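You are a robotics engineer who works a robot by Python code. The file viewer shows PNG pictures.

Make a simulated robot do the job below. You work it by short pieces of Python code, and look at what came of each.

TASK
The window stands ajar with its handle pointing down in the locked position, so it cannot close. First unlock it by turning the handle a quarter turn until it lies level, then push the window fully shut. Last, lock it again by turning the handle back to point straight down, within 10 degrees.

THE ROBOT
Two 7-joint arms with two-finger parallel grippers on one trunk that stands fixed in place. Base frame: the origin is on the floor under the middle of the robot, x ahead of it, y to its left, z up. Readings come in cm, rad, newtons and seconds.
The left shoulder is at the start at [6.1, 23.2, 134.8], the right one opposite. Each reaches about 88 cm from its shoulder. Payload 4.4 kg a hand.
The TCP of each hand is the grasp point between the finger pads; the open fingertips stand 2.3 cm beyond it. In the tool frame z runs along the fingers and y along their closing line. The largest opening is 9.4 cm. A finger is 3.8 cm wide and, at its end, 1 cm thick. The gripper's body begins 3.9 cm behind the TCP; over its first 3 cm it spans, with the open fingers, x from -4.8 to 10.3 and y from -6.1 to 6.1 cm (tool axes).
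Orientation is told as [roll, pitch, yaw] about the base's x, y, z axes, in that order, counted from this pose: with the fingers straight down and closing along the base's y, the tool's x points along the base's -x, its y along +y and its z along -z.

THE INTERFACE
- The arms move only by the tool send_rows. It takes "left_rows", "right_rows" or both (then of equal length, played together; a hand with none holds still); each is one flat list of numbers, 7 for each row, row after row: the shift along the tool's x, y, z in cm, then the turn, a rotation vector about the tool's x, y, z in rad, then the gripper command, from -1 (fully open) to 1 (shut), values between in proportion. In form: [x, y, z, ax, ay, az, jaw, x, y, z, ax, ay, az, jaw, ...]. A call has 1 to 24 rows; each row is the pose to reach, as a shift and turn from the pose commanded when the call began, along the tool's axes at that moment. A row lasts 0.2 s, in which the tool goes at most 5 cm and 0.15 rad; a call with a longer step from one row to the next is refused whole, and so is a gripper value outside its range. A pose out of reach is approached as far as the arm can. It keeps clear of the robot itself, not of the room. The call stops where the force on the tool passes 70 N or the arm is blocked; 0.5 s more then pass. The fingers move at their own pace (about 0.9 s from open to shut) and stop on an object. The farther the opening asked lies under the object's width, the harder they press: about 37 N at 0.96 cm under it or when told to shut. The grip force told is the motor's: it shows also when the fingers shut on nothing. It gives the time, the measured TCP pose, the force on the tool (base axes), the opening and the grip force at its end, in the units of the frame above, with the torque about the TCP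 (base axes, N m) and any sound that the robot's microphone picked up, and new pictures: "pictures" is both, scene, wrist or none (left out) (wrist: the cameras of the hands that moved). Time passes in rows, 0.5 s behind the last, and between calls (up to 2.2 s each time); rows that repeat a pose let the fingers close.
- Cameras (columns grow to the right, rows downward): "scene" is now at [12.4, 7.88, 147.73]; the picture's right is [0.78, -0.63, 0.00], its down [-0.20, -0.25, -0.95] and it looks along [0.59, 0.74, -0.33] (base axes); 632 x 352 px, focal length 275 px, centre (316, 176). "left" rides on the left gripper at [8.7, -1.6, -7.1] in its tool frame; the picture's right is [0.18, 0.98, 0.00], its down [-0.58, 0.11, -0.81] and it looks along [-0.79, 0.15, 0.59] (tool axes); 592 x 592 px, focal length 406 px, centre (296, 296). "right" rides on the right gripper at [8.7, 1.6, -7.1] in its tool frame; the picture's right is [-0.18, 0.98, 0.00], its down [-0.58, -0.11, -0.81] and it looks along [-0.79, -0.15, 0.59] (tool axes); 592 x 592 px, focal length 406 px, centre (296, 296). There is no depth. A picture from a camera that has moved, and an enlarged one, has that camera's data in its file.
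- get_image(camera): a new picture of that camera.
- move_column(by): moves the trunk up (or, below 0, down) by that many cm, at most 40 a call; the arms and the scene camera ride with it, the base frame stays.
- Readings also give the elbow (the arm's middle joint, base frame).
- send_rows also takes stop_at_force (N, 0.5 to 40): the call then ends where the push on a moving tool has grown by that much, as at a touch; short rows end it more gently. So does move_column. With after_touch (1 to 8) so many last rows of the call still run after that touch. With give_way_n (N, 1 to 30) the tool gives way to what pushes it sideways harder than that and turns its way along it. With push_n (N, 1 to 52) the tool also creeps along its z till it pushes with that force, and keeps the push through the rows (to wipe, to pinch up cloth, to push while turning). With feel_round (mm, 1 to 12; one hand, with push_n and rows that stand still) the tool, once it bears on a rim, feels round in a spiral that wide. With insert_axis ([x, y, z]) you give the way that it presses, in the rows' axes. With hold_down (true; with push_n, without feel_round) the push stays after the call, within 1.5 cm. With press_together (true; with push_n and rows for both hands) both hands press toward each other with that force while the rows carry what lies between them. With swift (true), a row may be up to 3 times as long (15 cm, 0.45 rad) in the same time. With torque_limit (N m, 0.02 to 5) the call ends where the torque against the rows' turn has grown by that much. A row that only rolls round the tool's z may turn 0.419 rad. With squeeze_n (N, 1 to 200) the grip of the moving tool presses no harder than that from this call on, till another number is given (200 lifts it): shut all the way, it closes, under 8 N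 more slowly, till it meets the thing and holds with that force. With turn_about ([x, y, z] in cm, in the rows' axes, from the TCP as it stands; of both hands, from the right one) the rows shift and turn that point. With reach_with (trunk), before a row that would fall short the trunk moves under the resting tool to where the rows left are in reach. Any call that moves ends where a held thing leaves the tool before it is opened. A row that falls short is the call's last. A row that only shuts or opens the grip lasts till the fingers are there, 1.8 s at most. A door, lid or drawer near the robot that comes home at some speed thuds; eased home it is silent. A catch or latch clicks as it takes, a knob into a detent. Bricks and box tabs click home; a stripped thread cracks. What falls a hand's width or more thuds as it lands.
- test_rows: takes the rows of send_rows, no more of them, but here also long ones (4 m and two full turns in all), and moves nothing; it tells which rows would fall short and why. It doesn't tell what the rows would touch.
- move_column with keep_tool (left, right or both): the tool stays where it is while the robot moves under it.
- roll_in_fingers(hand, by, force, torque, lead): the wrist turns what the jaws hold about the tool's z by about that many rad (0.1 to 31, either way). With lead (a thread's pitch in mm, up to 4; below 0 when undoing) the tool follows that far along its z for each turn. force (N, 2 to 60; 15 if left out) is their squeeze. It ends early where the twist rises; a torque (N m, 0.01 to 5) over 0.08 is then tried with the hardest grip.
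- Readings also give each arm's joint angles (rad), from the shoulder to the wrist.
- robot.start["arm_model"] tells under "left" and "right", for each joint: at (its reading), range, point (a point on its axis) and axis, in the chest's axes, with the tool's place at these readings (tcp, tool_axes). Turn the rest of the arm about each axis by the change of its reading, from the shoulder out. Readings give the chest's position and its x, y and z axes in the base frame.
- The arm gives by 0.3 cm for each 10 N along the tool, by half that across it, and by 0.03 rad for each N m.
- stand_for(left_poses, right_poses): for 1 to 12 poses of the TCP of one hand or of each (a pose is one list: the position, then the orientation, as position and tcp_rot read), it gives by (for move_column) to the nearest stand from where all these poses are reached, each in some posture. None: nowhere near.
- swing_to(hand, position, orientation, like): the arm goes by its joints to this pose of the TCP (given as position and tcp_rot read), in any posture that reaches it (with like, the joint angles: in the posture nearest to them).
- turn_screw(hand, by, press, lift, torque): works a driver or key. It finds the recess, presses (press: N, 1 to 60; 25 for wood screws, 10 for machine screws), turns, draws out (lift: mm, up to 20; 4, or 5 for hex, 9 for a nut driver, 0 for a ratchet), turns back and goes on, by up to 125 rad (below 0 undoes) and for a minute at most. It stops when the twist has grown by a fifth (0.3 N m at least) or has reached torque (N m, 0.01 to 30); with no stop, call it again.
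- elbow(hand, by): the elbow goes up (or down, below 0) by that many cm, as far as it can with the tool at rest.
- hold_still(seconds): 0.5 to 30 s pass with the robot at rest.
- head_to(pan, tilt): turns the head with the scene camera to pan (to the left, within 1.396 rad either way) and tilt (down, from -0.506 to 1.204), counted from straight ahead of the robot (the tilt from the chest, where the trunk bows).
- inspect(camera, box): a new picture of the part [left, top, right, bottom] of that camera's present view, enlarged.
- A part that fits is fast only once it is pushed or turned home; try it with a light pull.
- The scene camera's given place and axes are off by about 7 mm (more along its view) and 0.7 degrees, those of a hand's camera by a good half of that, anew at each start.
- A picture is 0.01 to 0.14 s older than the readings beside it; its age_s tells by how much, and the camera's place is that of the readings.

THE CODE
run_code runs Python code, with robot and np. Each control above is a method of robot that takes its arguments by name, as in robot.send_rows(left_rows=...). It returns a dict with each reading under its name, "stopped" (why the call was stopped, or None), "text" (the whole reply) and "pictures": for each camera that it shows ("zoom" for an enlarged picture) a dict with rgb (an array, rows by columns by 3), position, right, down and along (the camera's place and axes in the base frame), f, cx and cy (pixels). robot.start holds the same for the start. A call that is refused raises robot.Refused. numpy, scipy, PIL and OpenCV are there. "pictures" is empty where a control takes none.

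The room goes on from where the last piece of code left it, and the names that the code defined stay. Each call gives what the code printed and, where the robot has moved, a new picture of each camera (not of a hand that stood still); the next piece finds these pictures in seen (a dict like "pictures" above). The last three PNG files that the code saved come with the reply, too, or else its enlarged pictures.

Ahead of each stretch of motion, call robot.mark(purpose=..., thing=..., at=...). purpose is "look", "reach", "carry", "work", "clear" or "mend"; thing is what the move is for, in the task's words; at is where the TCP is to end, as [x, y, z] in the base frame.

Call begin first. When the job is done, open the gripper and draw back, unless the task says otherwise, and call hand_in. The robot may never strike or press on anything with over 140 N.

Request:
begin()

```text
The code runs in /workdir/runs/start0.
clock: 0.0
left_position: [7.35, 52.39, 164.43]
left_tcp_rot: [0.001, 0.001, 0.002]
left_wrist_force: [-0.3, -0.6, -0.3]
left_wrist_torque: [0.0, -0.02, 0.0]
left_finger_gap: 9.37
left_gripper_force: 0.1
left_joint angles: [2.791, 0.447, 1.264, 1.623, 0.286, 1.778, 1.208]
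left_elbow: [17.93, 21.13, 170.38]
right_position: [31.42, 4.79, 152.74]
right_tcp_rot: [0.001, 0.0, 0.0]
right_wrist_force: [0.0, 1.0, 0.5]
right_wrist_torque: [-0.01, 0.02, 0.02]
right_finger_gap: 9.39
right_gripper_force: 0.0
right_joint angles: [2.311, 0.745, -1.173, 1.754, -0.724, 1.723, -1.482]
right_elbow: [32.35, -29.25, 161.67]
trunk travel left (down, up): [-31.7, 7.2]
chest position: [3.3, 0.0, 130.93]
chest axes: [[0.9999, 0.0, -0.0126], [0.0, 1.0, 0.0], [0.0126, 0.0, 0.9999]]
head pan, tilt: [0.895, 0.332]
at 0 s; pictures: scene, right, left
```

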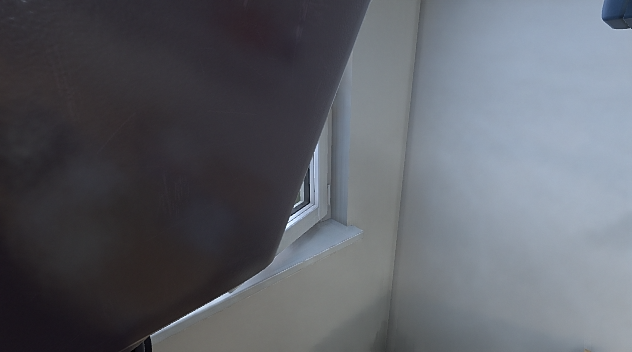

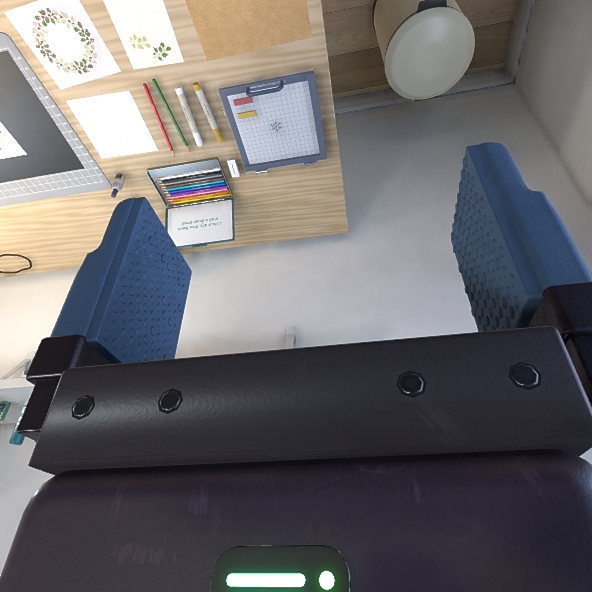

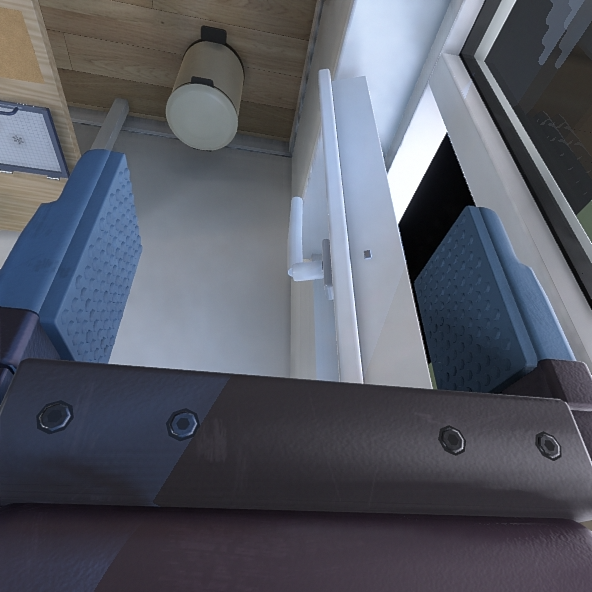

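```python
import json
print(robot.start.keys())
print(robot.start["text"])
for k,p in robot.start["pictures"].items():
    print(k,{a:(np.round(b,3).tolist() if not isinstance(b,str) else b) for a,b in p.items() if a!='rgb'})
print(json.dumps(robot.start["arm_model"],default=lambda o:np.round(o,3).tolist()))
z=robot.inspect(camera="left",box=[240,160,420,340])
z=robot.inspect(camera="scene",box=[220,120,420,320])
```

```text
dict_keys(['stopped', 'text', 'clock', 'left_position', 'left_tcp_rot', 'left_wrist_force', 'left_wrist_torque', 'left_finger_gap', 'left_gripper_force', 'left_joint angles', 'left_elbow', 'right_position', 'right_tcp_rot', 'right_wrist_force', 'right_wrist_torque', 'right_finger_gap', 'right_gripper_force', 'right_joint angles', 'right_elbow', 'trunk travel left (down, up)', 'chest position', 'chest axes', 'head pan, tilt', 'pictures', 'arm_model'])
clock: 0.0
left_position: [7.35, 52.39, 164.43]
left_tcp_rot: [0.001, 0.001, 0.002]
left_wrist_force: [-0.3, -0.6, -0.3]
left_wrist_torque: [0.0, -0.02, 0.0]
left_finger_gap: 9.37
left_gripper_force: 0.1
left_joint angles: [2.791, 0.447, 1.264, 1.623, 0.286, 1.778, 1.208]
left_elbow: [17.93, 21.13, 170.38]
right_position: [31.42, 4.79, 152.74]
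right_tcp_rot: [0.001, 0.0, 0.0]
right_wrist_force: [0.0, 1.0, 0.5]
right_wrist_torque: [-0.01, 0.02, 0.02]
right_finger_gap: 9.39
right_gripper_force: 0.0
right_joint angles: [2.311, 0.745, -1.173, 1.754, -0.724, 1.723, -1.482]
right_elbow: [32.35, -29.25, 161.67]
trunk travel left (down, up): [-31.7, 7.2]
chest position: [3.3, 0.0, 130.93]
chest axes: [[0.9999, 0.0, -0.0126], [0.0, 1.0, 0.0], [0.0126, 0.0, 0.9999]]
head pan, tilt: [0.895, 0.332]
scene {'position': [12.4, 7.88, 147.73], 'right': [0.78, -0.625, 0.0], 'down': [-0.204, -0.254, -0.946], 'along': [0.591, 0.738, -0.326], 'f': 275.0, 'cx': 316.0, 'cy': 176.0, 'age_s': 0.031}
right {'position': [22.72, 6.48, 159.82], 'right': [0.183, 0.983, -0.0], 'down': [0.582, -0.108, 0.806], 'along': [0.792, -0.148, -0.592], 'f': 406.5, 'cx': 296.0, 'cy': 296.0, 'age_s': 0.041}
left {'position': [-1.37, 50.79, 171.39], 'right': [-0.184, 0.983, 0.001], 'down': [0.582, 0.108, 0.806], 'along': [0.792, 0.149, -0.592], 'f': 406.5, 'cx': 296.0, 'cy': 296.0, 'age_s': 0.019}
{"left": {"at": [2.78991, 0.44768, 1.26397, 1.62368, 0.28641, 1.77849, 1.20847], "range": [[-1.15192, 2.96706], [-0.40143, 2.56563], [-2.56563, 2.56563], [0.03491, 2.51327], [-2.86234, 2.86234], [-2.00713, 2.00713], [-3.00197, 3.00197]], "point": [[2.0, 17.08, 0.0], [2.75, 23.23, 4.05], [6.58, 21.72, 14.5], [14.46, 21.09, 39.69], [11.61, 30.94, 44.92], [3.4, 52.44, 49.68], [3.47, 52.44, 44.18]], "axis": [[0.0, -0.9553, -0.2955], [-0.9388, -0.1018, 0.3291], [-0.3407, 0.1339, -0.9306], [-0.8797, -0.3948, 0.2653], [0.3494, -0.9148, -0.2027], [-0.935, -0.3545, -0.0119], [-0.0124, -0.0009, 0.9999]], "slides": [false, false, false, false, false, false, false], "tcp": [3.6, 52.45, 33.48], "tool_axes": [[-0.9999, 0.0, -0.0124], [0.0, 1.0, 0.0009], [0.0124, 0.0009, -0.9999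]]}, "right": {"at": [2.31064, 0.74578, -1.17216, 1.75371, -0.72414, 1.72264, -1.48144], "range": [[-1.15192, 2.96706], [-0.40143, 2.56563], [-2.56563, 2.56563], [0.03491, 2.51327], [-2.86234, 2.86234], [-2.00713, 2.00713], [-3.00197, 3.00197]], "point": [[2.0, -17.08, 0.0], [3.61, -23.4, 3.49], [11.1, -26.0, 11.45], [28.67, -29.05, 30.92], [29.77, -18.33, 34.96], [27.65, 4.8, 38.5], [27.72, 4.8, 33.0]], "axis": [[0.0, -0.9553, 0.2955], [0.6741, -0.2183, -0.7056], [0.6664, -0.2321, 0.7085], [-0.7449, -0.1669, 0.646], [-0.09, 0.9845, 0.1505], [-0.9959, -0.0892, -0.0118], [0.0118, 0.0004, -0.9999]], "slides": [false, false, false, false, false, false, false], "tcp": [27.84, 4.81, 22.3], "tool_axes": [[-0.9999, 0.0001, -0.0118], [0.0001, 1.0, 0.0004], [0.0118, 0.0004, -0.9999]]}}
at 0 s; pictures: 002_zoom.png, 003_zoom.png
```

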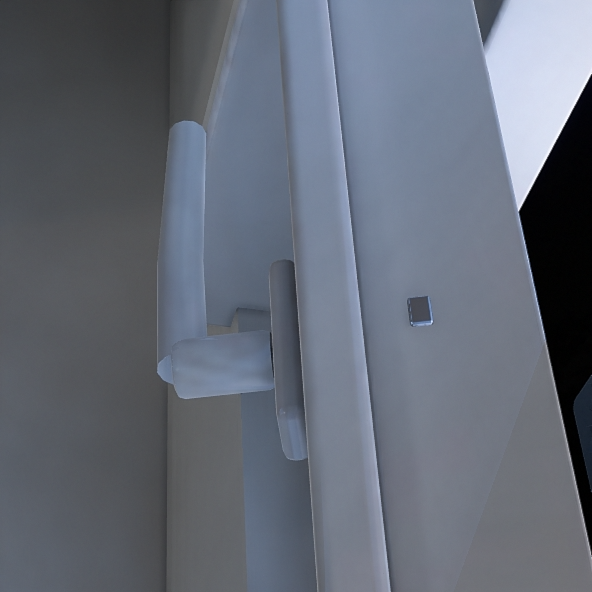

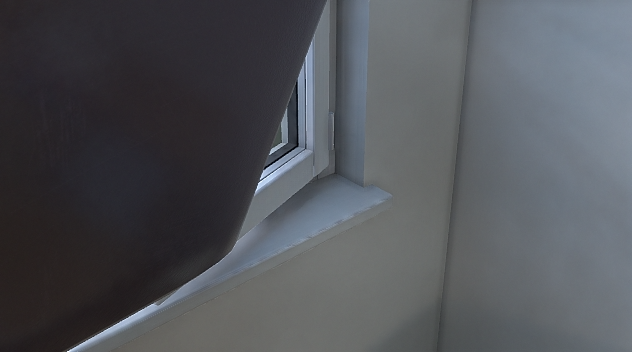

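```python
from PIL import Image
from scipy.spatial.transform import Rotation as Rot
def info(p): return {a:(np.round(b,3).tolist()) for a,b in p.items() if a!='rgb'}
def ray(p,u,v):
    d=np.array(p['along'])+(u-p['cx'])/p['f']*np.array(p['right'])+(v-p['cy'])/p['f']*np.array(p['down'])
    return np.array(p['position'],float),d/np.linalg.norm(d)
def tri(*rs):
    A=np.zeros((3,3));b=np.zeros(3)
    for o,d in rs:
        M=np.eye(3)-np.outer(d,d);A+=M;b+=M@o
    x=np.linalg.solve(A,b)
    return x,[float(np.linalg.norm(np.cross(x-o,d))) for o,d in rs]
def proj(p,X):
    d=np.array(X)-np.array(p['position']);z=d@np.array(p['along'])
    return np.array([p['cx']+p['f']*(d@np.array(p['right']))/z,p['cy']+p['f']*(d@np.array(p['down']))/z])
L0=robot.start['pictures']['left'];S0=robot.start['pictures']['scene']
zL0h=robot.inspect(camera="left",box=[240,160,420,340])['pictures']['zoom']
zS0=robot.inspect(camera="scene",box=[190,240,320,313])['pictures']['zoom']
zL0=robot.inspect(camera="left",box=[280,0,500,220])['pictures']['zoom']
zS1=robot.inspect(camera="scene",box=[260,175,390,248])['pictures']['zoom']
for z in (zL0h,zS0,zL0,zS1): print(info(z))
```

```text
{'position': [-1.37, 50.79, 171.39], 'right': [-0.184, 0.983, 0.001], 'down': [0.582, 0.108, 0.806], 'along': [0.792, 0.149, -0.592], 'f': 1337.0, 'cx': 184.2, 'cy': 447.3, 'age_s': 0.019}
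{'position': [12.4, 7.88, 147.73], 'right': [0.78, -0.625, 0.0], 'down': [-0.204, -0.254, -0.946], 'along': [0.591, 0.738, -0.326], 'f': 1326.1, 'cx': 610.1, 'cy': -308.6, 'age_s': 0.031}
{'position': [-1.37, 50.79, 171.39], 'right': [-0.184, 0.983, 0.001], 'down': [0.582, 0.108, 0.806], 'along': [0.792, 0.149, -0.592], 'f': 1093.9, 'cx': 43.1, 'cy': 796.5, 'age_s': 0.019}
{'position': [12.4, 7.88, 147.73], 'right': [0.78, -0.625, 0.0], 'down': [-0.204, -0.254, -0.946], 'along': [0.591, 0.738, -0.326], 'f': 1326.1, 'cx': 272.6, 'cy': 4.8, 'age_s': 0.031}
at 0 s; pictures: 005_zoom.png, 006_zoom.png, 007_zoom.png
```

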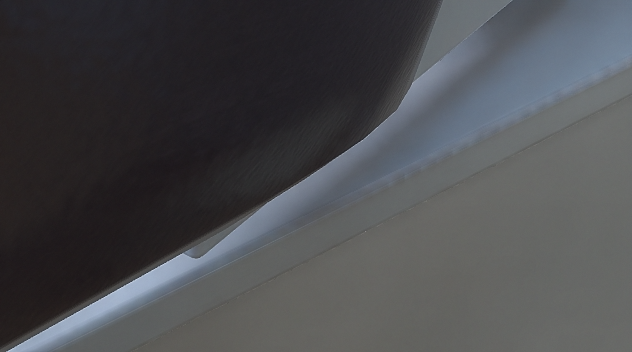

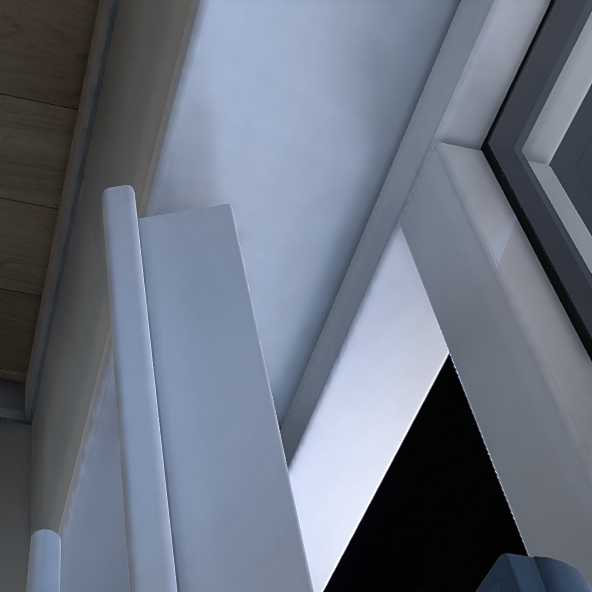

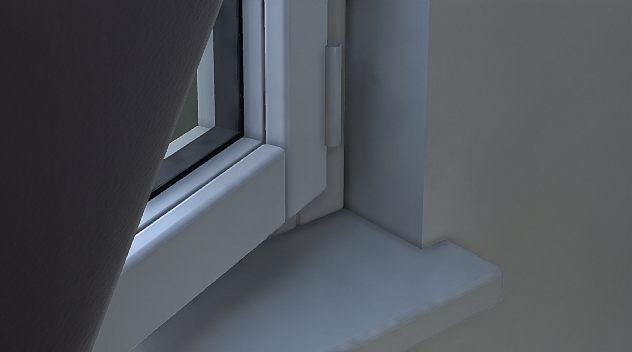

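```python
np.set_printoptions(precision=3,suppress=True)
C,e=tri(ray(zS0,198,259),ray(zL0,104,187));print('corner',C,e)
def onz(r,z): o,d=r;return o+d*(z-o[2])/d[2]
def onplane(r,p0,n): o,d=r;return o+d*((p0-o)@n)/(d@n)
H=onz(ray(zS1,326,188),C[2]);print('hinge corner',H, onz(ray(zS1,135,347),C[2]))
u=(H-C);print(np.linalg.norm(u),np.degrees(np.arctan2(u[1],u[0])));u/=np.linalg.norm(u)
n=np.array([-u[1],u[0],0])
for zz in (C[2]-4,):
    print('sill',onz(ray(zS1,501,272),zz),onz(ray(zS0,60,345),zz),onz(ray(zL0,197,0),zz),onz(ray(zL0,62,530),zz))
    print('frame foot',onz(ray(zS1,344,208),zz),onz(ray(zL0,461,0),zz),onz(ray(zL0,279,430),zz))
    print('reveal',onz(ray(zS1,421,247),zz))
for off in (3.5,):
    for nm,uv in dict(tip=(188,125),neck=(180,367),base=(273,360),rose0=(284,262),rose1=(295,458)).items():
        print(nm,onplane(ray(zL0h,*uv),C+off*u,u))
```

```text
corner [ 29.243  60.415 101.217] [0.18623731315061653, 0.18623731315061107]
hinge corner [ 72.987  76.95  101.217] [ 49.759  68.069 101.217]
46.76423710066272 20.705727691408505
sill [79.378 64.538 97.217] [23.053 63.514 97.217] [20.149 63.889 97.217] [59.479 63.908 97.217]
frame foot [77.01  79.294 97.217] [17.355 78.82  97.217] [46.566 78.713 97.217]
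reveal [77.391 70.872 97.217]
tip [ 34.042  57.619 128.611]
neck [ 34.154  57.322 141.349]
base [ 32.996  60.386 141.514]
rose0 [ 32.787  60.939 136.921]
rose1 [ 32.8    60.903 145.775]
at 0 s; pictures: none, as the robot has not moved
```

```python
from scipy.optimize import least_squares
M=robot.start['arm_model']['left']
q_at=np.array(M['at']);rng=np.array(M['range']);PT=np.array(M['point']);AX=np.array(M['axis']);AX/=np.linalg.norm(AX,axis=1)[:,None]
chest=np.array(robot.start['chest position']);CA=np.array(robot.start['chest axes']).T
R0=np.diag([-1.,1,-1])
def fk(q,full=False):
    R=np.eye(3);t=np.zeros(3);pts=[]
    for i in range(7):
        pts.append(R@PT[i]+t)
        Ri=Rot.from_rotvec(AX[i]*(q[i]-q_at[i])).as_matrix()
        t=t+R@(PT[i]-Ri@PT[i]);R=R@Ri
    p=CA@(R@np.array(M['tcp'])+t)+chest;Rt=CA@R@np.array(M['tool_axes']).T
    if full: return p,Rt,np.array([CA@x+chest for x in pts])
    return p,Rt
def rpy2R(r): return Rot.from_euler('xyz',r).as_matrix()@R0
def R2rpy(R): return Rot.from_matrix(R@R0.T).as_euler('xyz')
q0=np.array(robot.start['left_joint angles'])
print(fk(q0,True))
def ik(p,R,qs,w=0.0,elb=None):
    def f(q):
        a,B,P=fk(q,True)
        r=[a-p,30*Rot.from_matrix(B@R.T).as_rotvec(),w*(q-qs)]
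        if elb is not None: r.append(0.01*(P[3]-elb))
        return np.concatenate(r)
    s=least_squares(f,np.clip(qs,rng[:,0]+.03,rng[:,1]-.03),bounds=(rng[:,0]+.02,rng[:,1]-.02))
    return s.x,np.linalg.norm(s.fun[:6])
up=np.array([0,0,1.])
def Rtool(n,x): return np.column_stack([x,np.cross(n,x),n])
piv=np.array([34.1,57.4,141.3])
pre=piv-5.5*up-10*n
rs=np.random.default_rng(0)
for nm,x in (('xup',up),('xdown',-up)):
    sols=[]
    for k in range(40):
        q,e=ik(pre,Rtool(n,x),rs.uniform(rng[:,0],rng[:,1]))
        if e<.05: sols.append(q)
    sols.sort(key=lambda q:fk(q,True)[2][3][2])
    print(nm)
    for q in sols: print(q,fk(q,True)[2][3])
```

```text
(array([  7.303,  52.442, 164.403]), array([[-1.   ,  0.001, -0.   ],
       [ 0.001,  1.   ,  0.002],
       [ 0.   ,  0.002, -1.   ]]), array([[  5.3  ,  17.08 , 130.905],
       [  6.099,  23.23 , 134.946],
       [ 10.049,  21.711, 145.349],
       [ 18.221,  21.061, 170.445],
       [ 15.441,  30.906, 175.72 ],
       [  7.305,  52.407, 180.604],
       [  7.306,  52.415, 175.104]]))
xup
[0.646 0.2   0.363 2.213 1.444 1.609 0.275] [ 31.144  30.113 103.432]
[0.633 0.237 0.338 2.212 1.461 1.652 0.27 ] [ 30.813  31.507 103.469]
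[ 0.722  0.025  0.491  2.217 -1.784 -1.407 -2.832] [ 32.6    23.511 104.152]
[ 0.758 -0.037  0.544  2.219  1.323  1.332  0.328] [ 33.105  21.086 104.814]
[ 0.797 -0.097  0.601  2.221 -1.854 -1.258 -2.793] [ 33.555  18.739 105.651]
[ 0.561  0.538  0.159  2.208 -1.544 -1.983 -2.885] [ 28.091  41.86  105.938]
[ 0.56   0.541  0.157  2.208 -1.542 -1.987 -2.885] [ 28.061  41.966 105.986]
[ 0.56   0.541  0.157  2.208 -1.542 -1.987 -2.885] [ 28.06   41.969 105.988]
[ 0.984 -0.296  0.85   2.23  -2.01  -0.994 -2.684] [ 34.937  10.764 110.407]
[ 1.063 -0.35   0.949  2.233 -2.074 -0.911 -2.632] [ 35.274   8.472 112.484]
[ 1.1   -0.372  0.994  2.234 -2.105 -0.876 -2.606] [ 35.401   7.543 113.452]
[ 1.109 -0.376  1.005  2.234 -2.112 -0.868 -2.6  ] [ 35.428   7.341 113.674]
[ 1.116 -0.38   1.014  2.235 -2.118 -0.861 -2.595] [ 35.451   7.163 113.872]
[ 2.08  -0.364  2.165  2.234  2.774 -0.523 -1.278] [ 35.353  -0.569 140.432]
[ 2.154 -0.316  2.258  2.231 -0.526  0.561  2.012] [ 35.068   0.01  143.195]
[ 2.172 -0.303  2.28   2.23  -0.562  0.572  2.046] [ 34.987   0.193 143.883]
[ 2.194 -0.286  2.307  2.23   2.534 -0.586 -1.054] [ 34.874   0.441 144.75 ]
[ 2.327 -0.152  2.484  2.223 -0.87   0.719  2.324] [ 33.963   2.962 150.648]
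[ 2.338 -0.14   2.497  2.223  2.253 -0.732 -0.801] [ 33.867   3.227 151.13 ]
[ 2.352 -0.121  2.517  2.222  2.226 -0.751 -0.778] [ 33.726   3.654 151.846]
[ 2.36  -0.109  2.529  2.221 -0.931  0.764  2.376] [ 33.649   3.919 152.257]
[ 2.37  -0.095  2.544  2.221 -0.949  0.779  2.392] [ 33.541   4.254 152.771]
xdown
[ 0.631  0.244  0.334  2.212 -1.677 -1.659  0.27 ] [ 30.753  31.739 103.478]
[ 0.672  0.134  0.408  2.215 -1.729 -1.534  0.286] [ 31.703  27.66  103.524]
[ 0.692  0.087  0.443  2.216 -1.752 -1.479  0.296] [ 32.099  25.874 103.723]
[ 0.597  0.362  0.261  2.21  -1.624 -1.79   0.259] [ 29.699  35.965 104.037]
[ 0.719  0.033  0.485  2.217 -1.78  -1.416  0.308] [ 32.541  23.811 104.09 ]
[ 0.587  0.402  0.237  2.21  -1.606 -1.835  0.257] [ 29.335  37.36  104.363]
[ 0.569  0.493  0.185  2.209 -1.565 -1.934  0.256] [ 28.509  40.4   105.337]
[ 0.567  0.504  0.178  2.208 -1.56  -1.946  0.256] [ 28.405  40.77  105.481]
[ 0.564  0.52   0.169  2.208 -1.552 -1.964  0.256] [ 28.258  41.292 105.695]
[ 0.561  0.541  0.157  2.208  1.599  1.986 -2.885] [ 28.079  41.946 105.987]
[ 0.561  0.541  0.157  2.208  1.599  1.987 -2.885] [ 28.074  41.964 105.995]
[ 0.561  0.541  0.157  2.208  1.599  1.987 -2.885] [ 28.072  41.968 105.997]
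[ 0.85  -0.167  0.675  2.224 -1.9   -1.171  0.378] [ 34.066  15.997 106.934]
[ 0.999 -0.306  0.867  2.23   1.12   0.978 -2.675] [ 35.014  10.329 110.786]
[ 1.075 -0.357  0.964  2.233 -2.084 -0.899  0.518] [ 35.32    8.162 112.802]
[ 1.09  -0.366  0.982  2.234  1.045  0.885 -2.614] [ 35.378   7.795 113.197]
[ 1.092 -0.367  0.984  2.234 -2.098 -0.884  0.529] [ 35.377   7.75  113.234]
[ 2.098 -0.353  2.187  2.233 -0.406  0.531 -1.242] [ 35.295  -0.451 141.083]
[ 2.146 -0.322  2.247  2.231 -0.508  0.556 -1.146] [ 35.105  -0.072 142.869]
[ 2.253 -0.234  2.384  2.227  2.415 -0.636  2.197] [ 34.525   1.331 147.251]
at 0 s; pictures: none, as the robot has not moved
```

```python
Rg=Rtool(n,up)
qpre,e=ik(pre,Rg,np.array([0.646,0.2,0.363,2.213,1.444,1.609,0.275]))
box=np.array([[x,y,z] for x in(-4.8,11) for y in(-6.5,6.5) for z in(-3.9,-12)]+[[x,y,2.3] for x in(-2,2) for y in(-5.8,5.8)])
def sim(qa,qb,N=13):
    for s in np.linspace(0,1,N):
        p,R,P=fk(qa+(qb-qa)*s,True);B=p+box@R.T
        print(round(s,2),'tcp',p.round(1),'z',R[:,2].round(2),'elb',P[3].round(0),'wr',P[5].round(0),'ymax',B[B[:,1].argmax()].round(1),'ymin',B[:,1].min().round(1))
sim(q0,qpre)
def rotz(a): return Rot.from_rotvec([0,0,a]).as_matrix()
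q=qpre
hin=np.array([74,76.5,0])
for nm,ang,yaw in (('grasp',0,0),('lvl',90,0),('shut',90,-20.7),('lock',0,-20.7)):
    Rr=Rot.from_rotvec(-n*np.radians(ang)).as_matrix();Z=rotz(np.radians(yaw))
    p=hin+Z@(piv+Rr@(-5.5*up)-hin);R=Z@Rr@Rg
    q,e=ik(p,R,q,0.01);print(nm,p,q,round(e,3),fk(q,True)[2][3])
```

```text
0.0 tcp [  7.3  52.4 164.4] z [-0.  0. -1.] elb [ 18.  21. 170.] wr [  7.  52. 181.] ymax [ -3.7  58.9 168.3] ymin 45.9
0.08 tcp [ 10.1  51.7 163.8] z [-0.06  0.06 -1.  ] elb [ 24.  21. 168.] wr [ 11.  51. 180.] ymax [ 15.   58.  167.8] ymin 44.1
0.17 tcp [ 13.   51.  162.9] z [-0.14  0.13 -0.98] elb [ 30.  21. 164.] wr [ 15.  49. 179.] ymax [ 18.1  57.2 167. ] ymin 42.4
0.25 tcp [ 15.9  50.5 161.9] z [-0.22  0.22 -0.95] elb [ 35.  22. 159.] wr [ 19.  47. 177.] ymax [ 17.2  56.7 160.6] ymin 40.8
0.33 tcp [ 18.8  50.  160.6] z [-0.3   0.31 -0.9 ] elb [ 39.  23. 154.] wr [ 24.  45. 175.] ymax [ 20.1  56.4 159.7] ymin 39.4
0.42 tcp [ 21.6  49.7 158.9] z [-0.38  0.41 -0.83] elb [ 42.  23. 148.] wr [ 28.  43. 172.] ymax [ 23.2  56.  158.6] ymin 38.1
0.5 tcp [ 24.5  49.4 157. ] z [-0.46  0.5  -0.73] elb [ 44.  25. 141.] wr [ 32.  41. 169.] ymax [ 26.4  55.7 157. ] ymin 37.1
0.58 tcp [ 27.3  49.2 154.6] z [-0.52  0.6  -0.61] elb [ 45.  26. 134.] wr [ 36.  40. 165.] ymax [ 29.6  55.3 154.9] ymin 36.3
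0.67 tcp [ 30.   49.1 151.9] z [-0.55  0.68 -0.48] elb [ 45.  27. 127.] wr [ 39.  38. 160.] ymax [ 32.9  54.9 152.1] ymin 35.7
0.75 tcp [ 32.5  48.9 148.6] z [-0.55  0.76 -0.34] elb [ 43.  28. 121.] wr [ 41.  37. 154.] ymax [ 36.   54.4 148.7] ymin 35.3
0.83 tcp [ 34.7  48.7 144.8] z [-0.52  0.83 -0.21] elb [ 40.  29. 114.] wr [ 43.  35. 148.] ymax [ 38.7  53.8 144.4] ymin 35.0
0.92 tcp [ 36.4  48.4 140.6] z [-0.45  0.89 -0.09] elb [ 36.  30. 108.] wr [ 44.  34. 142.] ymax [ 40.9  53.1 139.5] ymin 34.7
1.0 tcp [ 37.6  48.  135.8] z [-0.35  0.94 -0.  ] elb [ 31.  30. 103.] wr [ 43.  33. 136.] ymax [ 42.2  52.2 133.8] ymin 34.5
grasp [ 34.1  57.4 135.8] [0.59  0.323 0.585 2.21  1.687 1.511 0.273] 0.0 [ 29.16   35.613 103.443]
lvl [ 39.245  59.345 141.3  ] [0.783 0.381 0.593 2.007 1.645 1.464 1.85 ] 0.0 [ 34.661  36.106 109.162]
shut [ 35.424  72.737 141.3  ] [0.669 0.573 0.887 2.    2.343 1.267 1.672] 0.0 [ 29.893  44.086 109.379]
lock [ 29.924  72.737 135.8  ] [0.056 0.856 0.787 2.125 2.647 1.583 0.603] 0.0 [  9.067  54.163 108.159]
at 0 s; pictures: none, as the robot has not moved
```

```python
pre=piv-5.5*up-11*n
qpre,e=ik(pre,Rg,np.array([0.61,0.32,0.28,2.21,1.49,1.74,0.26]),0.01);print(qpre,e,fk(qpre,True)[2][3])
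robot.mark(purpose="reach",thing="window handle",at=pre.tolist())
r=robot.swing_to(hand="left",position=pre.tolist(),orientation=R2rpy(Rg).tolist(),like=qpre.tolist())
print(r['text']);print(R2rpy(Rg))
```

```text
[0.617 0.307 0.265 2.207 1.474 1.752 0.261] 1.235179748759105e-07 [ 30.379  33.891 103.814]
solution.py:74: UserWarning: Gimbal lock detected. Setting third angle to zero since it is not possible to uniquely determine all angles.
Traceback (most recent call last):
  File "code6", line 5, in <module>
    r=robot.swing_to(hand="left",position=pre.tolist(),orientation=R2rpy(Rg).tolist(),like=qpre.tolist())
Refused: it found no way there; nothing moved
at 0 s; pictures: scene
```

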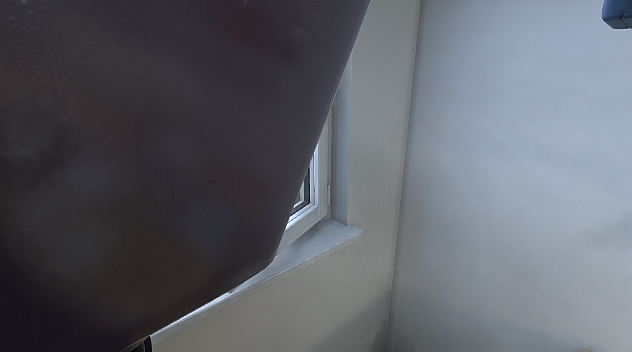

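```python
import warnings;warnings.filterwarnings('ignore')
print(R2rpy(Rg),np.abs(rpy2R(R2rpy(Rg))-Rg).max())
def mkrows(p0,Rc,poses,jaw):
    out=[]
    for i,(p,R) in enumerate(poses):
        j=jaw[i] if hasattr(jaw,'__len__') else jaw
        out+=list(Rc.T@(p-p0))+list(Rot.from_matrix(Rc.T@R).as_rotvec())+[j]
    return [float(x) for x in out]
pc=np.array(robot.start['left_position']);Rc=rpy2R(robot.start['left_tcp_rot'])
poses=[fk(q0+(qpre-q0)*s) for s in np.linspace(0,1,25)[1:]]
t=robot.test_rows(left_rows=mkrows(pc,Rc,poses,-1));print(t)
print(robot.stand_for(left_poses=[pre.tolist()+R2rpy(Rg).tolist()])['text'])
```

```text
[1.209 1.571 0.   ] 1.6653345369377348e-16
{'stopped': None, 'text': "left hand would fall short: row 19 (row 19: the arm would meet the robot's body; short by 2.0 cm and 0.105 rad; another posture of the arm reaches the last pose; with reach_with the robot looks for a place from which the rows are in reach)", 'left hand would fall short': "row 19 (row 19: the arm would meet the robot's body; short by 2.0 cm and 0.105 rad; another posture of the arm reaches the last pose; with reach_with the robot looks for a place from which the rows are in reach)", 'pictures': {}}
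by: 0.0
at 0 s; pictures: scene
```

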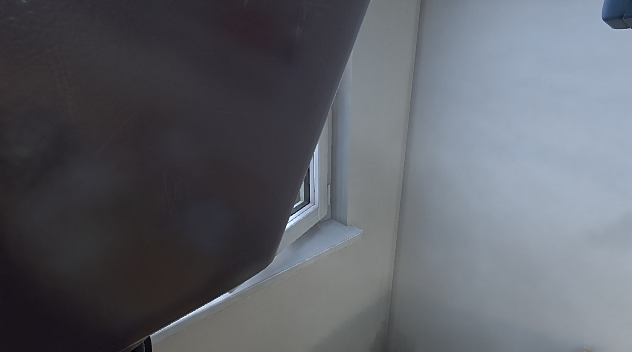

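```python
def dbox(x,lo,hi): return np.linalg.norm(np.maximum(0,np.maximum(lo-x,x-hi)))
lo=np.array([21,-1.3,150]);hi=np.array([36.2,10.9,175])
def clear(qa,qb):
    m=99;ms=99
    for s in np.linspace(0,1,41):
        p,R,P=fk(qa+(qb-qa)*s,True)
        for a,b in((P[1],P[3]),(P[3],P[5])):
            for t in np.linspace(0,1,9): m=min(m,dbox(a+(b-a)*t,lo,hi))
        for B in p+box@R.T:
            d=B-C;ms=min(ms,dbox(np.array([d@u,d@n,d[2]]),np.array([0,0,0]),np.array([47,8,85])))
    return round(m,1),round(ms,1)
print('tried',clear(q0,qpre))
for s in (0.5,0.6,0.7,0.8,1.0):
    qm=q0+(qpre-q0)*s;p,R,P=fk(qm,True)
    for dy in (8,14,20):
        q,e=ik(p,R,qm,0,elb=P[3]+[0,dy,0]);print(s,dy,p.round(1),q,round(e,2),fk(q,True)[2][3].round(0),clear(q0,q))
```

```text
tried (np.float64(10.2), np.float64(5.5))
0.5 8 [ 23.8  49.1 157.3] [1.573 0.543 0.615 1.909 0.981 1.95  0.592] 0.0 [ 43.  33. 138.] (np.float64(10.5), np.float64(6.3))
0.5 14 [ 23.8  49.1 157.3] [1.551 0.577 0.588 1.907 0.999 1.987 0.565] 0.0 [ 43.  35. 138.] (np.float64(10.5), np.float64(6.3))
0.5 20 [ 23.8  49.1 157.3] [1.551 0.577 0.588 1.907 0.999 1.987 0.565] 0.0 [ 43.  35. 138.] (np.float64(10.5), np.float64(6.3))
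0.6 8 [ 27.2  48.7 154.6] [1.372 0.542 0.52  1.967 1.097 1.963 0.52 ] 0.0 [ 43.  35. 131.] (np.float64(10.5), np.float64(5.5))
0.6 14 [ 27.2  48.7 154.6] [1.36  0.564 0.504 1.967 1.108 1.987 0.506] 0.0 [ 43.  36. 131.] (np.float64(10.5), np.float64(5.5))
0.6 20 [ 27.2  48.7 154.6] [1.36  0.564 0.504 1.967 1.108 1.987 0.506] 0.0 [ 43.  36. 131.] (np.float64(10.5), np.float64(5.5))
0.7 8 [ 30.6  48.4 151.2] [1.172 0.537 0.426 2.026 1.213 1.971 0.451] 0.0 [ 42.  37. 124.] (np.float64(10.5), np.float64(5.4))
0.7 14 [ 30.6  48.4 151.2] [1.166 0.552 0.417 2.026 1.22  1.987 0.444] 0.0 [ 41.  38. 124.] (np.float64(10.5), np.float64(5.4))
0.7 20 [ 30.6  48.4 151.2] [1.166 0.552 0.417 2.026 1.22  1.987 0.444] 0.0 [ 41.  38. 124.] (np.float64(10.5), np.float64(5.4))
0.8 8 [ 33.7  48.  147. ] [0.974 0.529 0.334 2.086 1.33  1.974 0.384] 0.0 [ 39.  39. 117.] (np.float64(10.5), np.float64(5.4))
0.8 14 [ 33.7  48.  147. ] [0.97  0.541 0.326 2.085 1.335 1.987 0.38 ] 0.0 [ 38.  39. 117.] (np.float64(10.5), np.float64(5.4))
0.8 20 [ 33.7  48.  147. ] [0.97  0.541 0.326 2.085 1.335 1.987 0.38 ] 0.0 [ 38.  39. 117.] (np.float64(10.5), np.float64(5.4))
1.0 8 [ 38.   47.1 135.8] [0.577 0.506 0.148 2.204 1.563 1.97  0.249] 0.0 [ 29.  41. 106.] (np.float64(10.4), np.float64(5.5))
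1.0 14 [ 38.   47.1 135.8] [0.575 0.522 0.138 2.204 1.57  1.987 0.249] 0.0 [ 29.  41. 106.] (np.float64(10.4), np.float64(5.5))
1.0 20 [ 38.   47.1 135.8] [0.575 0.522 0.138 2.204 1.57  1.987 0.249] 0.0 [ 29.  41. 106.] (np.float64(10.4), np.float64(5.5))
at 0 s; pictures: none, as the robot has not moved
```

```python
robot.mark(purpose="reach",thing="window handle",at=pre.tolist())
q,e=ik(pre,Rg,qpre,0,elb=np.array([29,42,106.]))
try:
    r=robot.swing_to(hand="left",position=pre.tolist(),orientation=R2rpy(Rg).tolist(),like=q.tolist());print(r['text'])
except robot.Refused as ex: print('refused',ex)
```

```text
refused it found no way there; nothing moved
at 0 s; pictures: scene
```

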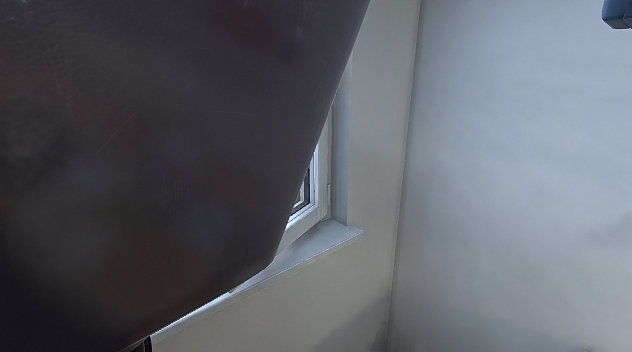

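```python
def track(q,poses,pr=True):
    for i,(p,R) in enumerate(poses):
        q,e=ik(p,R,q,0.05)
        if pr and i%3==2: print(i+1,q.round(2),round(e,2),fk(q,True)[2][3].round(0))
    return q
poses=[fk(q0+(qpre-q0)*s) for s in np.linspace(0,1,25)[1:]]
track(q0,poses)
pr_=np.array(robot.start['right_position']);Rr_=rpy2R(robot.start['right_tcp_rot'])
for d in ([0,-12,0],[0,-25,-10]):
    rp=[(pr_+np.array(d)*min(1,(i+1)/10),Rr_) for i in range(24)]
    print(d,robot.test_rows(left_rows=mkrows(pc,Rc,poses,-1),right_rows=mkrows(pr_,Rr_,rp,-1))['text'])
rp=[(pr_+np.array([0,.5,0])*(i+1),Rr_) for i in range(24)]
print(robot.test_rows(right_rows=mkrows(pr_,Rr_,rp,-1))['text'])
```

```text
3 [2.67 0.37 1.29 1.7  0.32 1.71 1.26] 0.0 [ 23.  19. 168.]
6 [2.55 0.27 1.32 1.78 0.35 1.6  1.31] 0.0 [ 27.  16. 165.]
9 [2.42 0.16 1.36 1.85 0.38 1.46 1.33] 0.0 [ 31.  13. 161.]
12 [2.29 0.04 1.4  1.93 0.39 1.31 1.34] 0.0 [ 35.  10. 156.]
15 [ 2.15 -0.09  1.46  2.01  0.39  1.13  1.32] 0.0 [ 37.   7. 149.]
18 [ 2.01 -0.23  1.53  2.09  0.38  0.94  1.29] 0.0 [ 38.   4. 142.]
21 [ 1.86 -0.37  1.62  2.16  0.35  0.74  1.25] 0.0 [ 38.   1. 136.]
24 [ 2.1  -0.38  2.19  2.23 -0.36  0.55  1.86] 0.0 [ 35.  -1. 141.]
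[0, -12, 0] left hand would fall short: row 19 (row 19: the arm would meet the robot's body; short by 2.0 cm and 0.105 rad; another posture of the arm reaches the last pose; with reach_with the robot looks for a place from which the rows are in reach)
[0, -25, -10] left hand would fall short: row 19 (row 19: the arm would meet the robot's body; short by 2.0 cm and 0.105 rad; another posture of the arm reaches the last pose; with reach_with the robot looks for a place from which the rows are in reach)
every row is in reach
at 0 s; pictures: scene
```

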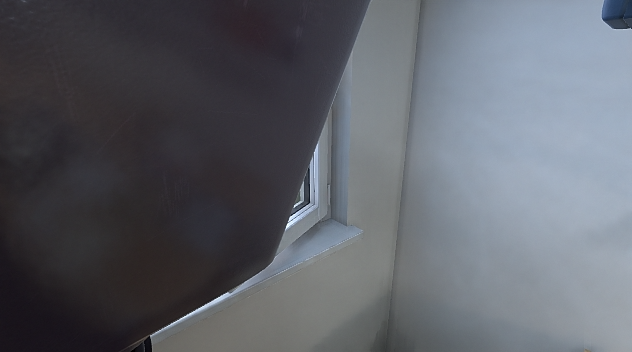

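```python
for s in (0.15,0.25,0.35,0.5):
    qm=q0+(qpre-q0)*s;p,R,P=fk(qm,True)
    for ds in (0,0.15,0.3):
        R2=fk(q0+(qpre-q0)*(s+ds))[1]
        q,e=ik(p,R2,qm,0,elb=P[3]+[5,25,-10])
        ys=[fk(q0+(q-q0)*t,True)[2][3].round(0).tolist() for t in (.25,.5,.75,1)]
        print(s,ds,p.round(1),q.round(2),round(e,2),ys,clear(q0,q),clear(q,qpre))
```

```text
0.15 0 [ 12.   51.1 163. ] [2.17 0.63 0.83 1.7  0.66 1.99 0.72] 0.0 [[23.0, 23.0, 168.0], [28.0, 26.0, 166.0], [32.0, 28.0, 162.0], [35.0, 31.0, 158.0]] (np.float64(10.5), np.float64(12.0)) (np.float64(16.7), np.float64(5.7))
0.15 0.15 [ 12.   51.1 163. ] [1.96 0.75 0.66 1.75 0.81 1.99 0.54] 0.0 [[25.0, 25.0, 168.0], [30.0, 28.0, 163.0], [34.0, 32.0, 158.0], [37.0, 36.0, 153.0]] (np.float64(10.5), np.float64(11.3)) (np.float64(19.8), np.float64(5.6))
0.15 0.3 [ 12.   51.1 163. ] [1.75 0.88 0.51 1.84 1.01 1.99 0.34] 0.0 [[26.0, 26.0, 167.0], [32.0, 31.0, 161.0], [36.0, 37.0, 154.0], [37.0, 42.0, 147.0]] (np.float64(10.5), np.float64(11.0)) (np.float64(22.7), np.float64(5.5))
0.25 0 [ 15.3  50.4 161.8] [2.01 0.62 0.77 1.76 0.75 1.99 0.69] 0.0 [[25.0, 23.0, 168.0], [30.0, 26.0, 164.0], [35.0, 29.0, 159.0], [38.0, 32.0, 154.0]] (np.float64(10.5), np.float64(9.1)) (np.float64(17.9), np.float64(5.6))
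0.25 0.15 [ 15.3  50.4 161.8] [1.79 0.74 0.59 1.82 0.91 1.99 0.48] 0.0 [[26.0, 25.0, 167.0], [33.0, 29.0, 161.0], [37.0, 33.0, 155.0], [39.0, 38.0, 147.0]] (np.float64(10.5), np.float64(9.3)) (np.float64(21.3), np.float64(5.6))
0.25 0.3 [ 15.3  50.4 161.8] [1.58 0.88 0.45 1.92 1.12 1.99 0.25] 0.0 [[27.0, 26.0, 166.0], [34.0, 32.0, 159.0], [38.0, 38.0, 150.0], [38.0, 43.0, 142.0]] (np.float64(10.5), np.float64(9.1)) (np.float64(23.9), np.float64(5.5))
0.35 0 [ 18.6  49.8 160.3] [1.83 0.6  0.7  1.82 0.84 1.99 0.64] 0.0 [[26.0, 23.0, 167.0], [33.0, 26.0, 162.0], [38.0, 29.0, 155.0], [41.0, 33.0, 148.0]] (np.float64(10.5), np.float64(7.2)) (np.float64(19.7), np.float64(5.5))
0.35 0.15 [ 18.6  49.8 160.3] [1.61 0.73 0.53 1.9  1.02 1.99 0.42] 0.0 [[28.0, 25.0, 166.0], [35.0, 29.0, 159.0], [39.0, 34.0, 151.0], [41.0, 39.0, 142.0]] (np.float64(10.5), np.float64(7.4)) (np.float64(22.9), np.float64(5.6))
0.35 0.3 [ 18.6  49.8 160.3] [1.41 0.86 0.39 2.01 1.24 1.98 0.17] 0.0 [[29.0, 26.0, 165.0], [36.0, 32.0, 157.0], [39.0, 39.0, 147.0], [39.0, 45.0, 137.0]] (np.float64(10.5), np.float64(8.3)) (np.float64(24.1), np.float64(5.7))
0.5 0 [ 23.8  49.1 157.3] [1.55 0.58 0.59 1.91 1.   1.99 0.57] 0.0 [[28.0, 24.0, 165.0], [36.0, 27.0, 158.0], [41.0, 31.0, 148.0], [43.0, 35.0, 138.0]] (np.float64(10.5), np.float64(6.3)) (np.float64(22.7), np.float64(5.5))
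0.5 0.15 [ 23.8  49.1 157.3] [1.35 0.72 0.42 2.   1.19 1.99 0.31] 0.0 [[29.0, 25.0, 164.0], [38.0, 30.0, 155.0], [41.0, 36.0, 144.0], [41.0, 41.0, 132.0]] (np.float64(10.5), np.float64(6.1)) (np.float64(24.2), np.float64(5.7))
0.5 0.3 [ 23.8  49.1 157.3] [1.2  0.8  0.33 2.13 1.4  1.94 0.03] 0.0 [[30.0, 26.0, 164.0], [38.0, 32.0, 153.0], [41.0, 39.0, 141.0], [38.0, 45.0, 129.0]] (np.float64(10.5), np.float64(6.2)) (np.float64(23.6), np.float64(6.1))
at 0 s; pictures: none, as the robot has not moved
```

```python
robot.mark(purpose="reach",thing="window handle",at=pre.tolist())
ok=False
for qw in ([1.37,0.70,0.44,2.0,1.18,1.94,0.32],[1.43,0.83,0.41,2.01,1.22,1.93,0.19],[1.6,0.85,0.47,1.92,1.1,1.93,0.27]):
    p,R=fk(np.array(qw));print(p,clear(q0,np.array(qw)),clear(np.array(qw),qpre))
    try:
        r=robot.swing_to(hand="left",position=p.tolist(),orientation=R2rpy(R).tolist(),like=qw);print(r['text']);ok=True;break
    except robot.Refused as ex: print('refused',ex)
if ok and r['stopped'] is None and np.abs(np.array(r['left_joint angles'])-qw).max()<0.3:
    try:
        r=robot.swing_to(hand="left",position=pre.tolist(),orientation=R2rpy(Rg).tolist(),like=qpre.tolist());print(r['text'])
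    except robot.Refused as ex: print('refused 2',ex)
```

```text
[ 23.162  49.282 157.812] (np.float64(10.5), np.float64(6.2)) (np.float64(24.2), np.float64(5.6))
refused it found no way there; nothing moved
[ 18.41   49.644 160.486] (np.float64(10.5), np.float64(8.4)) (np.float64(24.0), np.float64(5.8))
refused it found no way there; nothing moved
[ 14.657  50.454 162.075] (np.float64(10.5), np.float64(9.4)) (np.float64(23.6), np.float64(5.5))
refused it found no way there; nothing moved
at 0 s; pictures: scene
```

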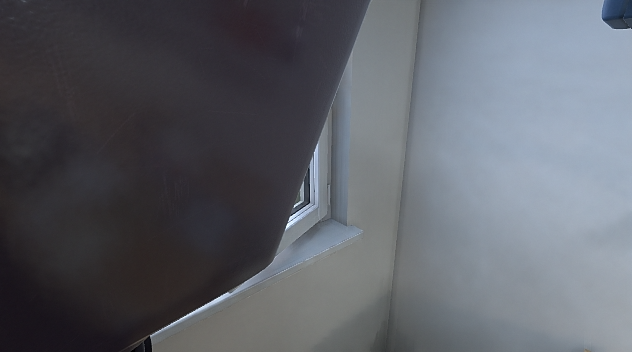

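```python
q,e=ik(pc,Rc,q0,0,elb=np.array([30,45,150.]));print(q,e,fk(q,True)[2][3])
track(q,poses)
for k in (5,8,11,14):
    qk=track(q0,poses[:k+1],False);q,e=ik(*poses[k],qk,0,elb=np.array([40,45,110.]))
    print('after row',k+1,fk(qk,True)[2][3],'->',q,fk(q,True)[2][3]);q=track(q,poses[k+1:],False);print('   end',q,fk(q,True)[2][3])
```

```text
[2.399 0.667 0.883 1.611 0.565 1.987 0.742] 0.004304808531118251 [ 28.759  30.561 164.158]
3 [2.26 0.59 0.89 1.69 0.61 1.94 0.79] 0.0 [ 33.  29. 161.]
6 [2.12 0.51 0.89 1.76 0.67 1.87 0.83] 0.0 [ 37.  27. 156.]
9 [1.97 0.4  0.88 1.84 0.74 1.77 0.85] 0.0 [ 41.  25. 151.]
12 [1.8  0.28 0.87 1.92 0.8  1.65 0.84] 0.0 [ 44.  22. 144.]
15 [1.62 0.15 0.87 2.   0.87 1.51 0.8 ] 0.0 [ 45.  19. 135.]
18 [ 1.43 -0.    0.86  2.07  0.93  1.34  0.73] 0.0 [ 44.  16. 127.]
21 [ 1.22 -0.16  0.86  2.15  1.    1.17  0.63] 0.0 [ 40.  13. 118.]
24 [ 1.02 -0.34  0.88  2.23  1.07  0.97  0.5 ] 0.0 [ 35.   9. 111.]
after row 6 [ 27.145  15.919 165.271] -> [2.005 0.615 0.771 1.76  0.749 1.987 0.686] [ 38.289  31.711 153.504]
   end [ 0.811 -0.132  0.6    2.217  1.249  1.246  0.367] [ 33.564  17.353 105.994]
after row 9 [ 31.274  12.869 161.047] -> [1.783 0.595 0.686 1.834 0.868 1.987 0.632] [ 41.571  33.02  146.132]
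   end [0.727 0.009 0.472 2.213 1.332 1.415 0.317] [ 32.626  22.816 104.206]
after row 12 [ 34.745   9.731 155.66 ] -> [1.55  0.577 0.588 1.908 0.999 1.987 0.565] [ 43.158  34.671 137.821]
   end [0.667 0.147 0.369 2.21  1.401 1.573 0.284] [ 31.621  28.055 103.501]
after row 15 [ 37.14    6.675 149.316] -> [1.311 0.561 0.483 1.982 1.136 1.987 0.491] [ 42.709  36.494 129.072]
   end [0.627 0.27  0.288 2.207 1.457 1.711 0.265] [ 30.67   32.577 103.642]
at 0 s; pictures: none, as the robot has not moved
```

```python
robot.mark(purpose="reach",thing="window handle",at=pre.tolist())
r=robot.elbow(hand="left",by=-5.5);print(r['text'])
if r['left_elbow'][1]>25:
    qn=np.array(r['left_joint angles']);print(clear(qn,qpre))
    if clear(qn,qpre)[1]>4:
        try:
            r=robot.swing_to(hand="left",position=pre.tolist(),orientation=R2rpy(Rg).tolist(),like=qpre.tolist());print(r['text'])
        except robot.Refused as ex: print('refused 2',ex)
```

```text
clock: 1.4
left_position: [7.27, 52.36, 164.28]
left_tcp_rot: [0.001, 0.001, 0.002]
left_wrist_force: [-1.2, -0.4, -0.2]
left_wrist_torque: [0.04, 0.03, 0.0]
left_finger_gap: 9.37
left_gripper_force: 0.1
left_joint angles: [2.452, 0.627, 0.935, 1.616, 0.531, 1.946, 0.806]
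left_elbow: [27.65, 28.77, 165.2]
right_position: [31.41, 4.73, 152.81]
right_tcp_rot: [0.003, 0.0, 0.0]
right_wrist_force: [0.4, -0.7, 0.8]
right_wrist_torque: [-0.01, -0.01, -0.01]
right_finger_gap: 9.39
right_gripper_force: 0.1
right_joint angles: [2.309, 0.745, -1.173, 1.754, -0.724, 1.721, -1.482]
right_elbow: [32.35, -29.25, 161.67]
trunk travel left (down, up): [-31.7, 7.2]
chest position: [3.32, -0.07, 130.85]
chest axes: [[0.9999, 0.0, -0.0119], [0.0, 1.0, 0.0004], [0.0119, -0.0004, 0.9999]]
head pan, tilt: [0.895, 0.332]
(np.float64(15.4), np.float64(5.8))
refused 2 it found no way there; nothing moved
at 1 s; pictures: scene
```

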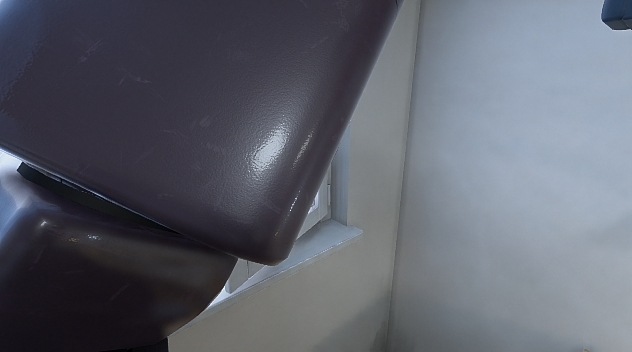

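```python
pc=np.array(r['left_position']);Rc=rpy2R(r['left_tcp_rot']);qn=np.array(r['left_joint angles'])
poses=[fk(qn+(qpre-qn)*s) for s in np.linspace(0,1,19)[1:]]
print(robot.test_rows(left_rows=mkrows(pc,Rc,poses,-1))['text'])
track(qn,poses)
sim(qn,qpre,10)
L1=robot.get_image(camera="left")['pictures']['left'];R1=robot.get_image(camera="right")['pictures']['right']
zS2=robot.inspect(camera="scene",box=[190,240,320,313])['pictures']['zoom']
```

```text
left hand would fall short: row 14 (row 14: the arm would meet the robot's body; short by 1.3 cm and 0.07 rad; another posture of the arm reaches the last pose; with reach_with the robot looks for a place from which the rows are in reach)
3 [2.25 0.48 0.93 1.72 0.61 1.82 0.84] 0.0 [ 34.  25. 160.]
6 [2.04 0.32 0.94 1.82 0.68 1.67 0.85] 0.0 [ 40.  21. 152.]
9 [1.82 0.15 0.94 1.92 0.75 1.49 0.83] 0.0 [ 43.  18. 143.]
12 [ 1.59 -0.02  0.96  2.03  0.81  1.29  0.78] 0.0 [ 44.  14. 132.]
15 [ 1.36 -0.22  0.99  2.13  0.88  1.08  0.7 ] 0.0 [ 41.  10. 122.]
18 [ 1.08 -0.38  0.96  2.23  1.02  0.91  0.54] 0.0 [ 35.   7. 113.]
0.0 tcp [  7.3  52.5 164.3] z [ 0.  0. -1.] elb [ 28.  29. 165.] wr [  7.  52. 181.] ymax [ 12.1  59.  168.2] ymin 45.9
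0.11 tcp [ 11.3  51.2 164. ] z [-0.11  0.13 -0.98] elb [ 33.  29. 160.] wr [ 13.  49. 180.] ymax [ 13.   57.3 162.3] ymin 43.0
0.22 tcp [ 15.5  50.2 163.1] z [-0.24  0.26 -0.94] elb [ 38.  29. 154.] wr [ 19.  46. 178.] ymax [ 17.1  56.5 162. ] ymin 40.4
0.33 tcp [ 19.8  49.4 161.5] z [-0.36  0.39 -0.85] elb [ 42.  30. 147.] wr [ 26.  43. 175.] ymax [ 21.5  55.7 161. ] ymin 38.3
0.44 tcp [ 24.   48.8 159.1] z [-0.46  0.52 -0.72] elb [ 44.  31. 140.] wr [ 31.  40. 171.] ymax [ 26.   55.1 159.1] ymin 36.7
0.56 tcp [ 27.9  48.4 155.9] z [-0.53  0.63 -0.57] elb [ 44.  32. 132.] wr [ 36.  38. 165.] ymax [ 30.5  54.4 156.1] ymin 35.5
0.67 tcp [ 31.5  48.1 152. ] z [-0.56  0.73 -0.4 ] elb [ 43.  32. 124.] wr [ 40.  36. 159.] ymax [ 34.7  53.8 152.1] ymin 34.6
0.78 tcp [ 34.5  47.8 147.3] z [-0.53  0.81 -0.24] elb [ 40.  33. 117.] wr [ 43.  35. 151.] ymax [ 38.4  53.1 147. ] ymin 34.1
0.89 tcp [ 36.7  47.5 141.8] z [-0.46  0.88 -0.1 ] elb [ 36.  34. 110.] wr [ 44.  33. 143.] ymax [ 41.1  52.3 140.8] ymin 33.8
1.0 tcp [ 38.   47.1 135.8] z [-0.35  0.94  0.  ] elb [ 30.  34. 104.] wr [ 44.  32. 136.] ymax [ 42.6  51.3 133.8] ymin 33.6
at 1 s; pictures: scene, 029_zoom.png
```

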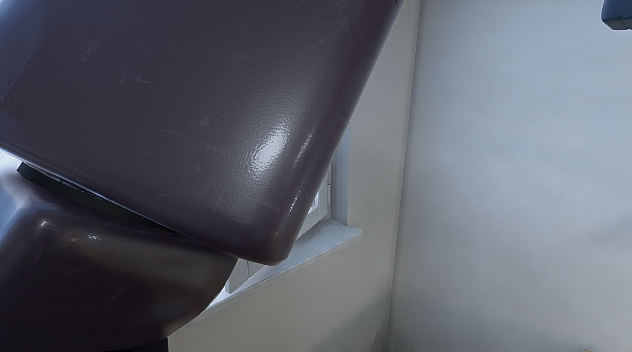

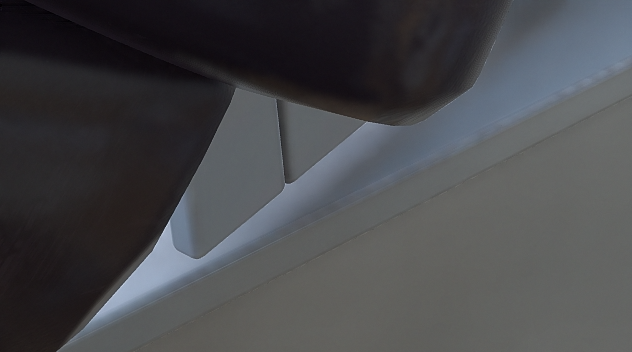

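```python
from scipy.spatial.transform import Slerp
def lin(pa,Ra,pb,Rb,N):
    sl=Slerp([0,1],Rot.from_matrix([Ra,Rb]))
    return [(pa+(pb-pa)*s,sl(s).as_matrix()) for s in np.linspace(0,1,N+1)[1:]]
def T(poses,**k):
    t=robot.test_rows(left_rows=mkrows(pc,Rc,poses,-1),**k)['text'];return t.replace('left hand would fall short: ','').split('; with reach_with')[0]
for d in ([0,0,0],[5,0,0],[10,0,0],[0,5,0],[0,10,0],[0,0,10],[0,0,20],[-5,0,0]):
    ps=[(p+np.array(d)*(i+1)/18,R) for i,(p,R) in enumerate(poses)]
    print(d,T(ps))
for d in ([0,0,0],[0,5,0],[0,10,0]):
    print('lin',d,T(lin(pc,Rc,pre+d,Rg,18)))
```

```text
[0, 0, 0] row 14 (row 14: the arm would meet the robot's body; short by 1.3 cm and 0.07 rad; another posture of the arm reaches the last pose
[5, 0, 0] row 14 (row 14: the arm would meet the robot's body; short by 0.9 cm and 0.035 rad; another posture of the arm reaches the last pose
[10, 0, 0] row 14 (row 14: the arm would meet the robot's body; short by 0.7 cm and 0.035 rad; another posture of the arm reaches the last pose
[0, 5, 0] row 15 (row 15: the arm would meet the robot's body; short by 2.0 cm and 0.087 rad; another posture of the arm reaches the last pose
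[0, 10, 0] row 16 (row 16: the arm would meet the robot's body; short by 2.6 cm and 0.105 rad; another posture of the arm reaches the last pose
[0, 0, 10] row 16 (row 16: the arm would meet the robot's body; short by 2.4 cm and 0.122 rad; another posture of the arm reaches the last pose
[0, 0, 20] row 18 (row 18: the arm would meet the robot's body; short by 0.9 cm and 0.052 rad; another posture of the arm reaches the last pose
[-5, 0, 0] row 14 (row 14: the arm would meet the robot's body; short by 1.2 cm and 0.052 rad; another posture of the arm reaches the last pose
lin [0, 0, 0] row 13 (row 13: the arm would meet the robot's body; short by 2.2 cm and 0.105 rad; another posture of the arm reaches the last pose
lin [0, 5, 0] row 14 (row 14: the arm would meet the robot's body; short by 1.9 cm and 0.087 rad; another posture of the arm reaches the last pose
lin [0, 10, 0] row 15, 16, 17, 18 (row 15: the arm would meet the robot's body; short by 1.2 cm and 0.052 rad; another posture of the arm reaches the last pose
at 1 s; pictures: scene
```

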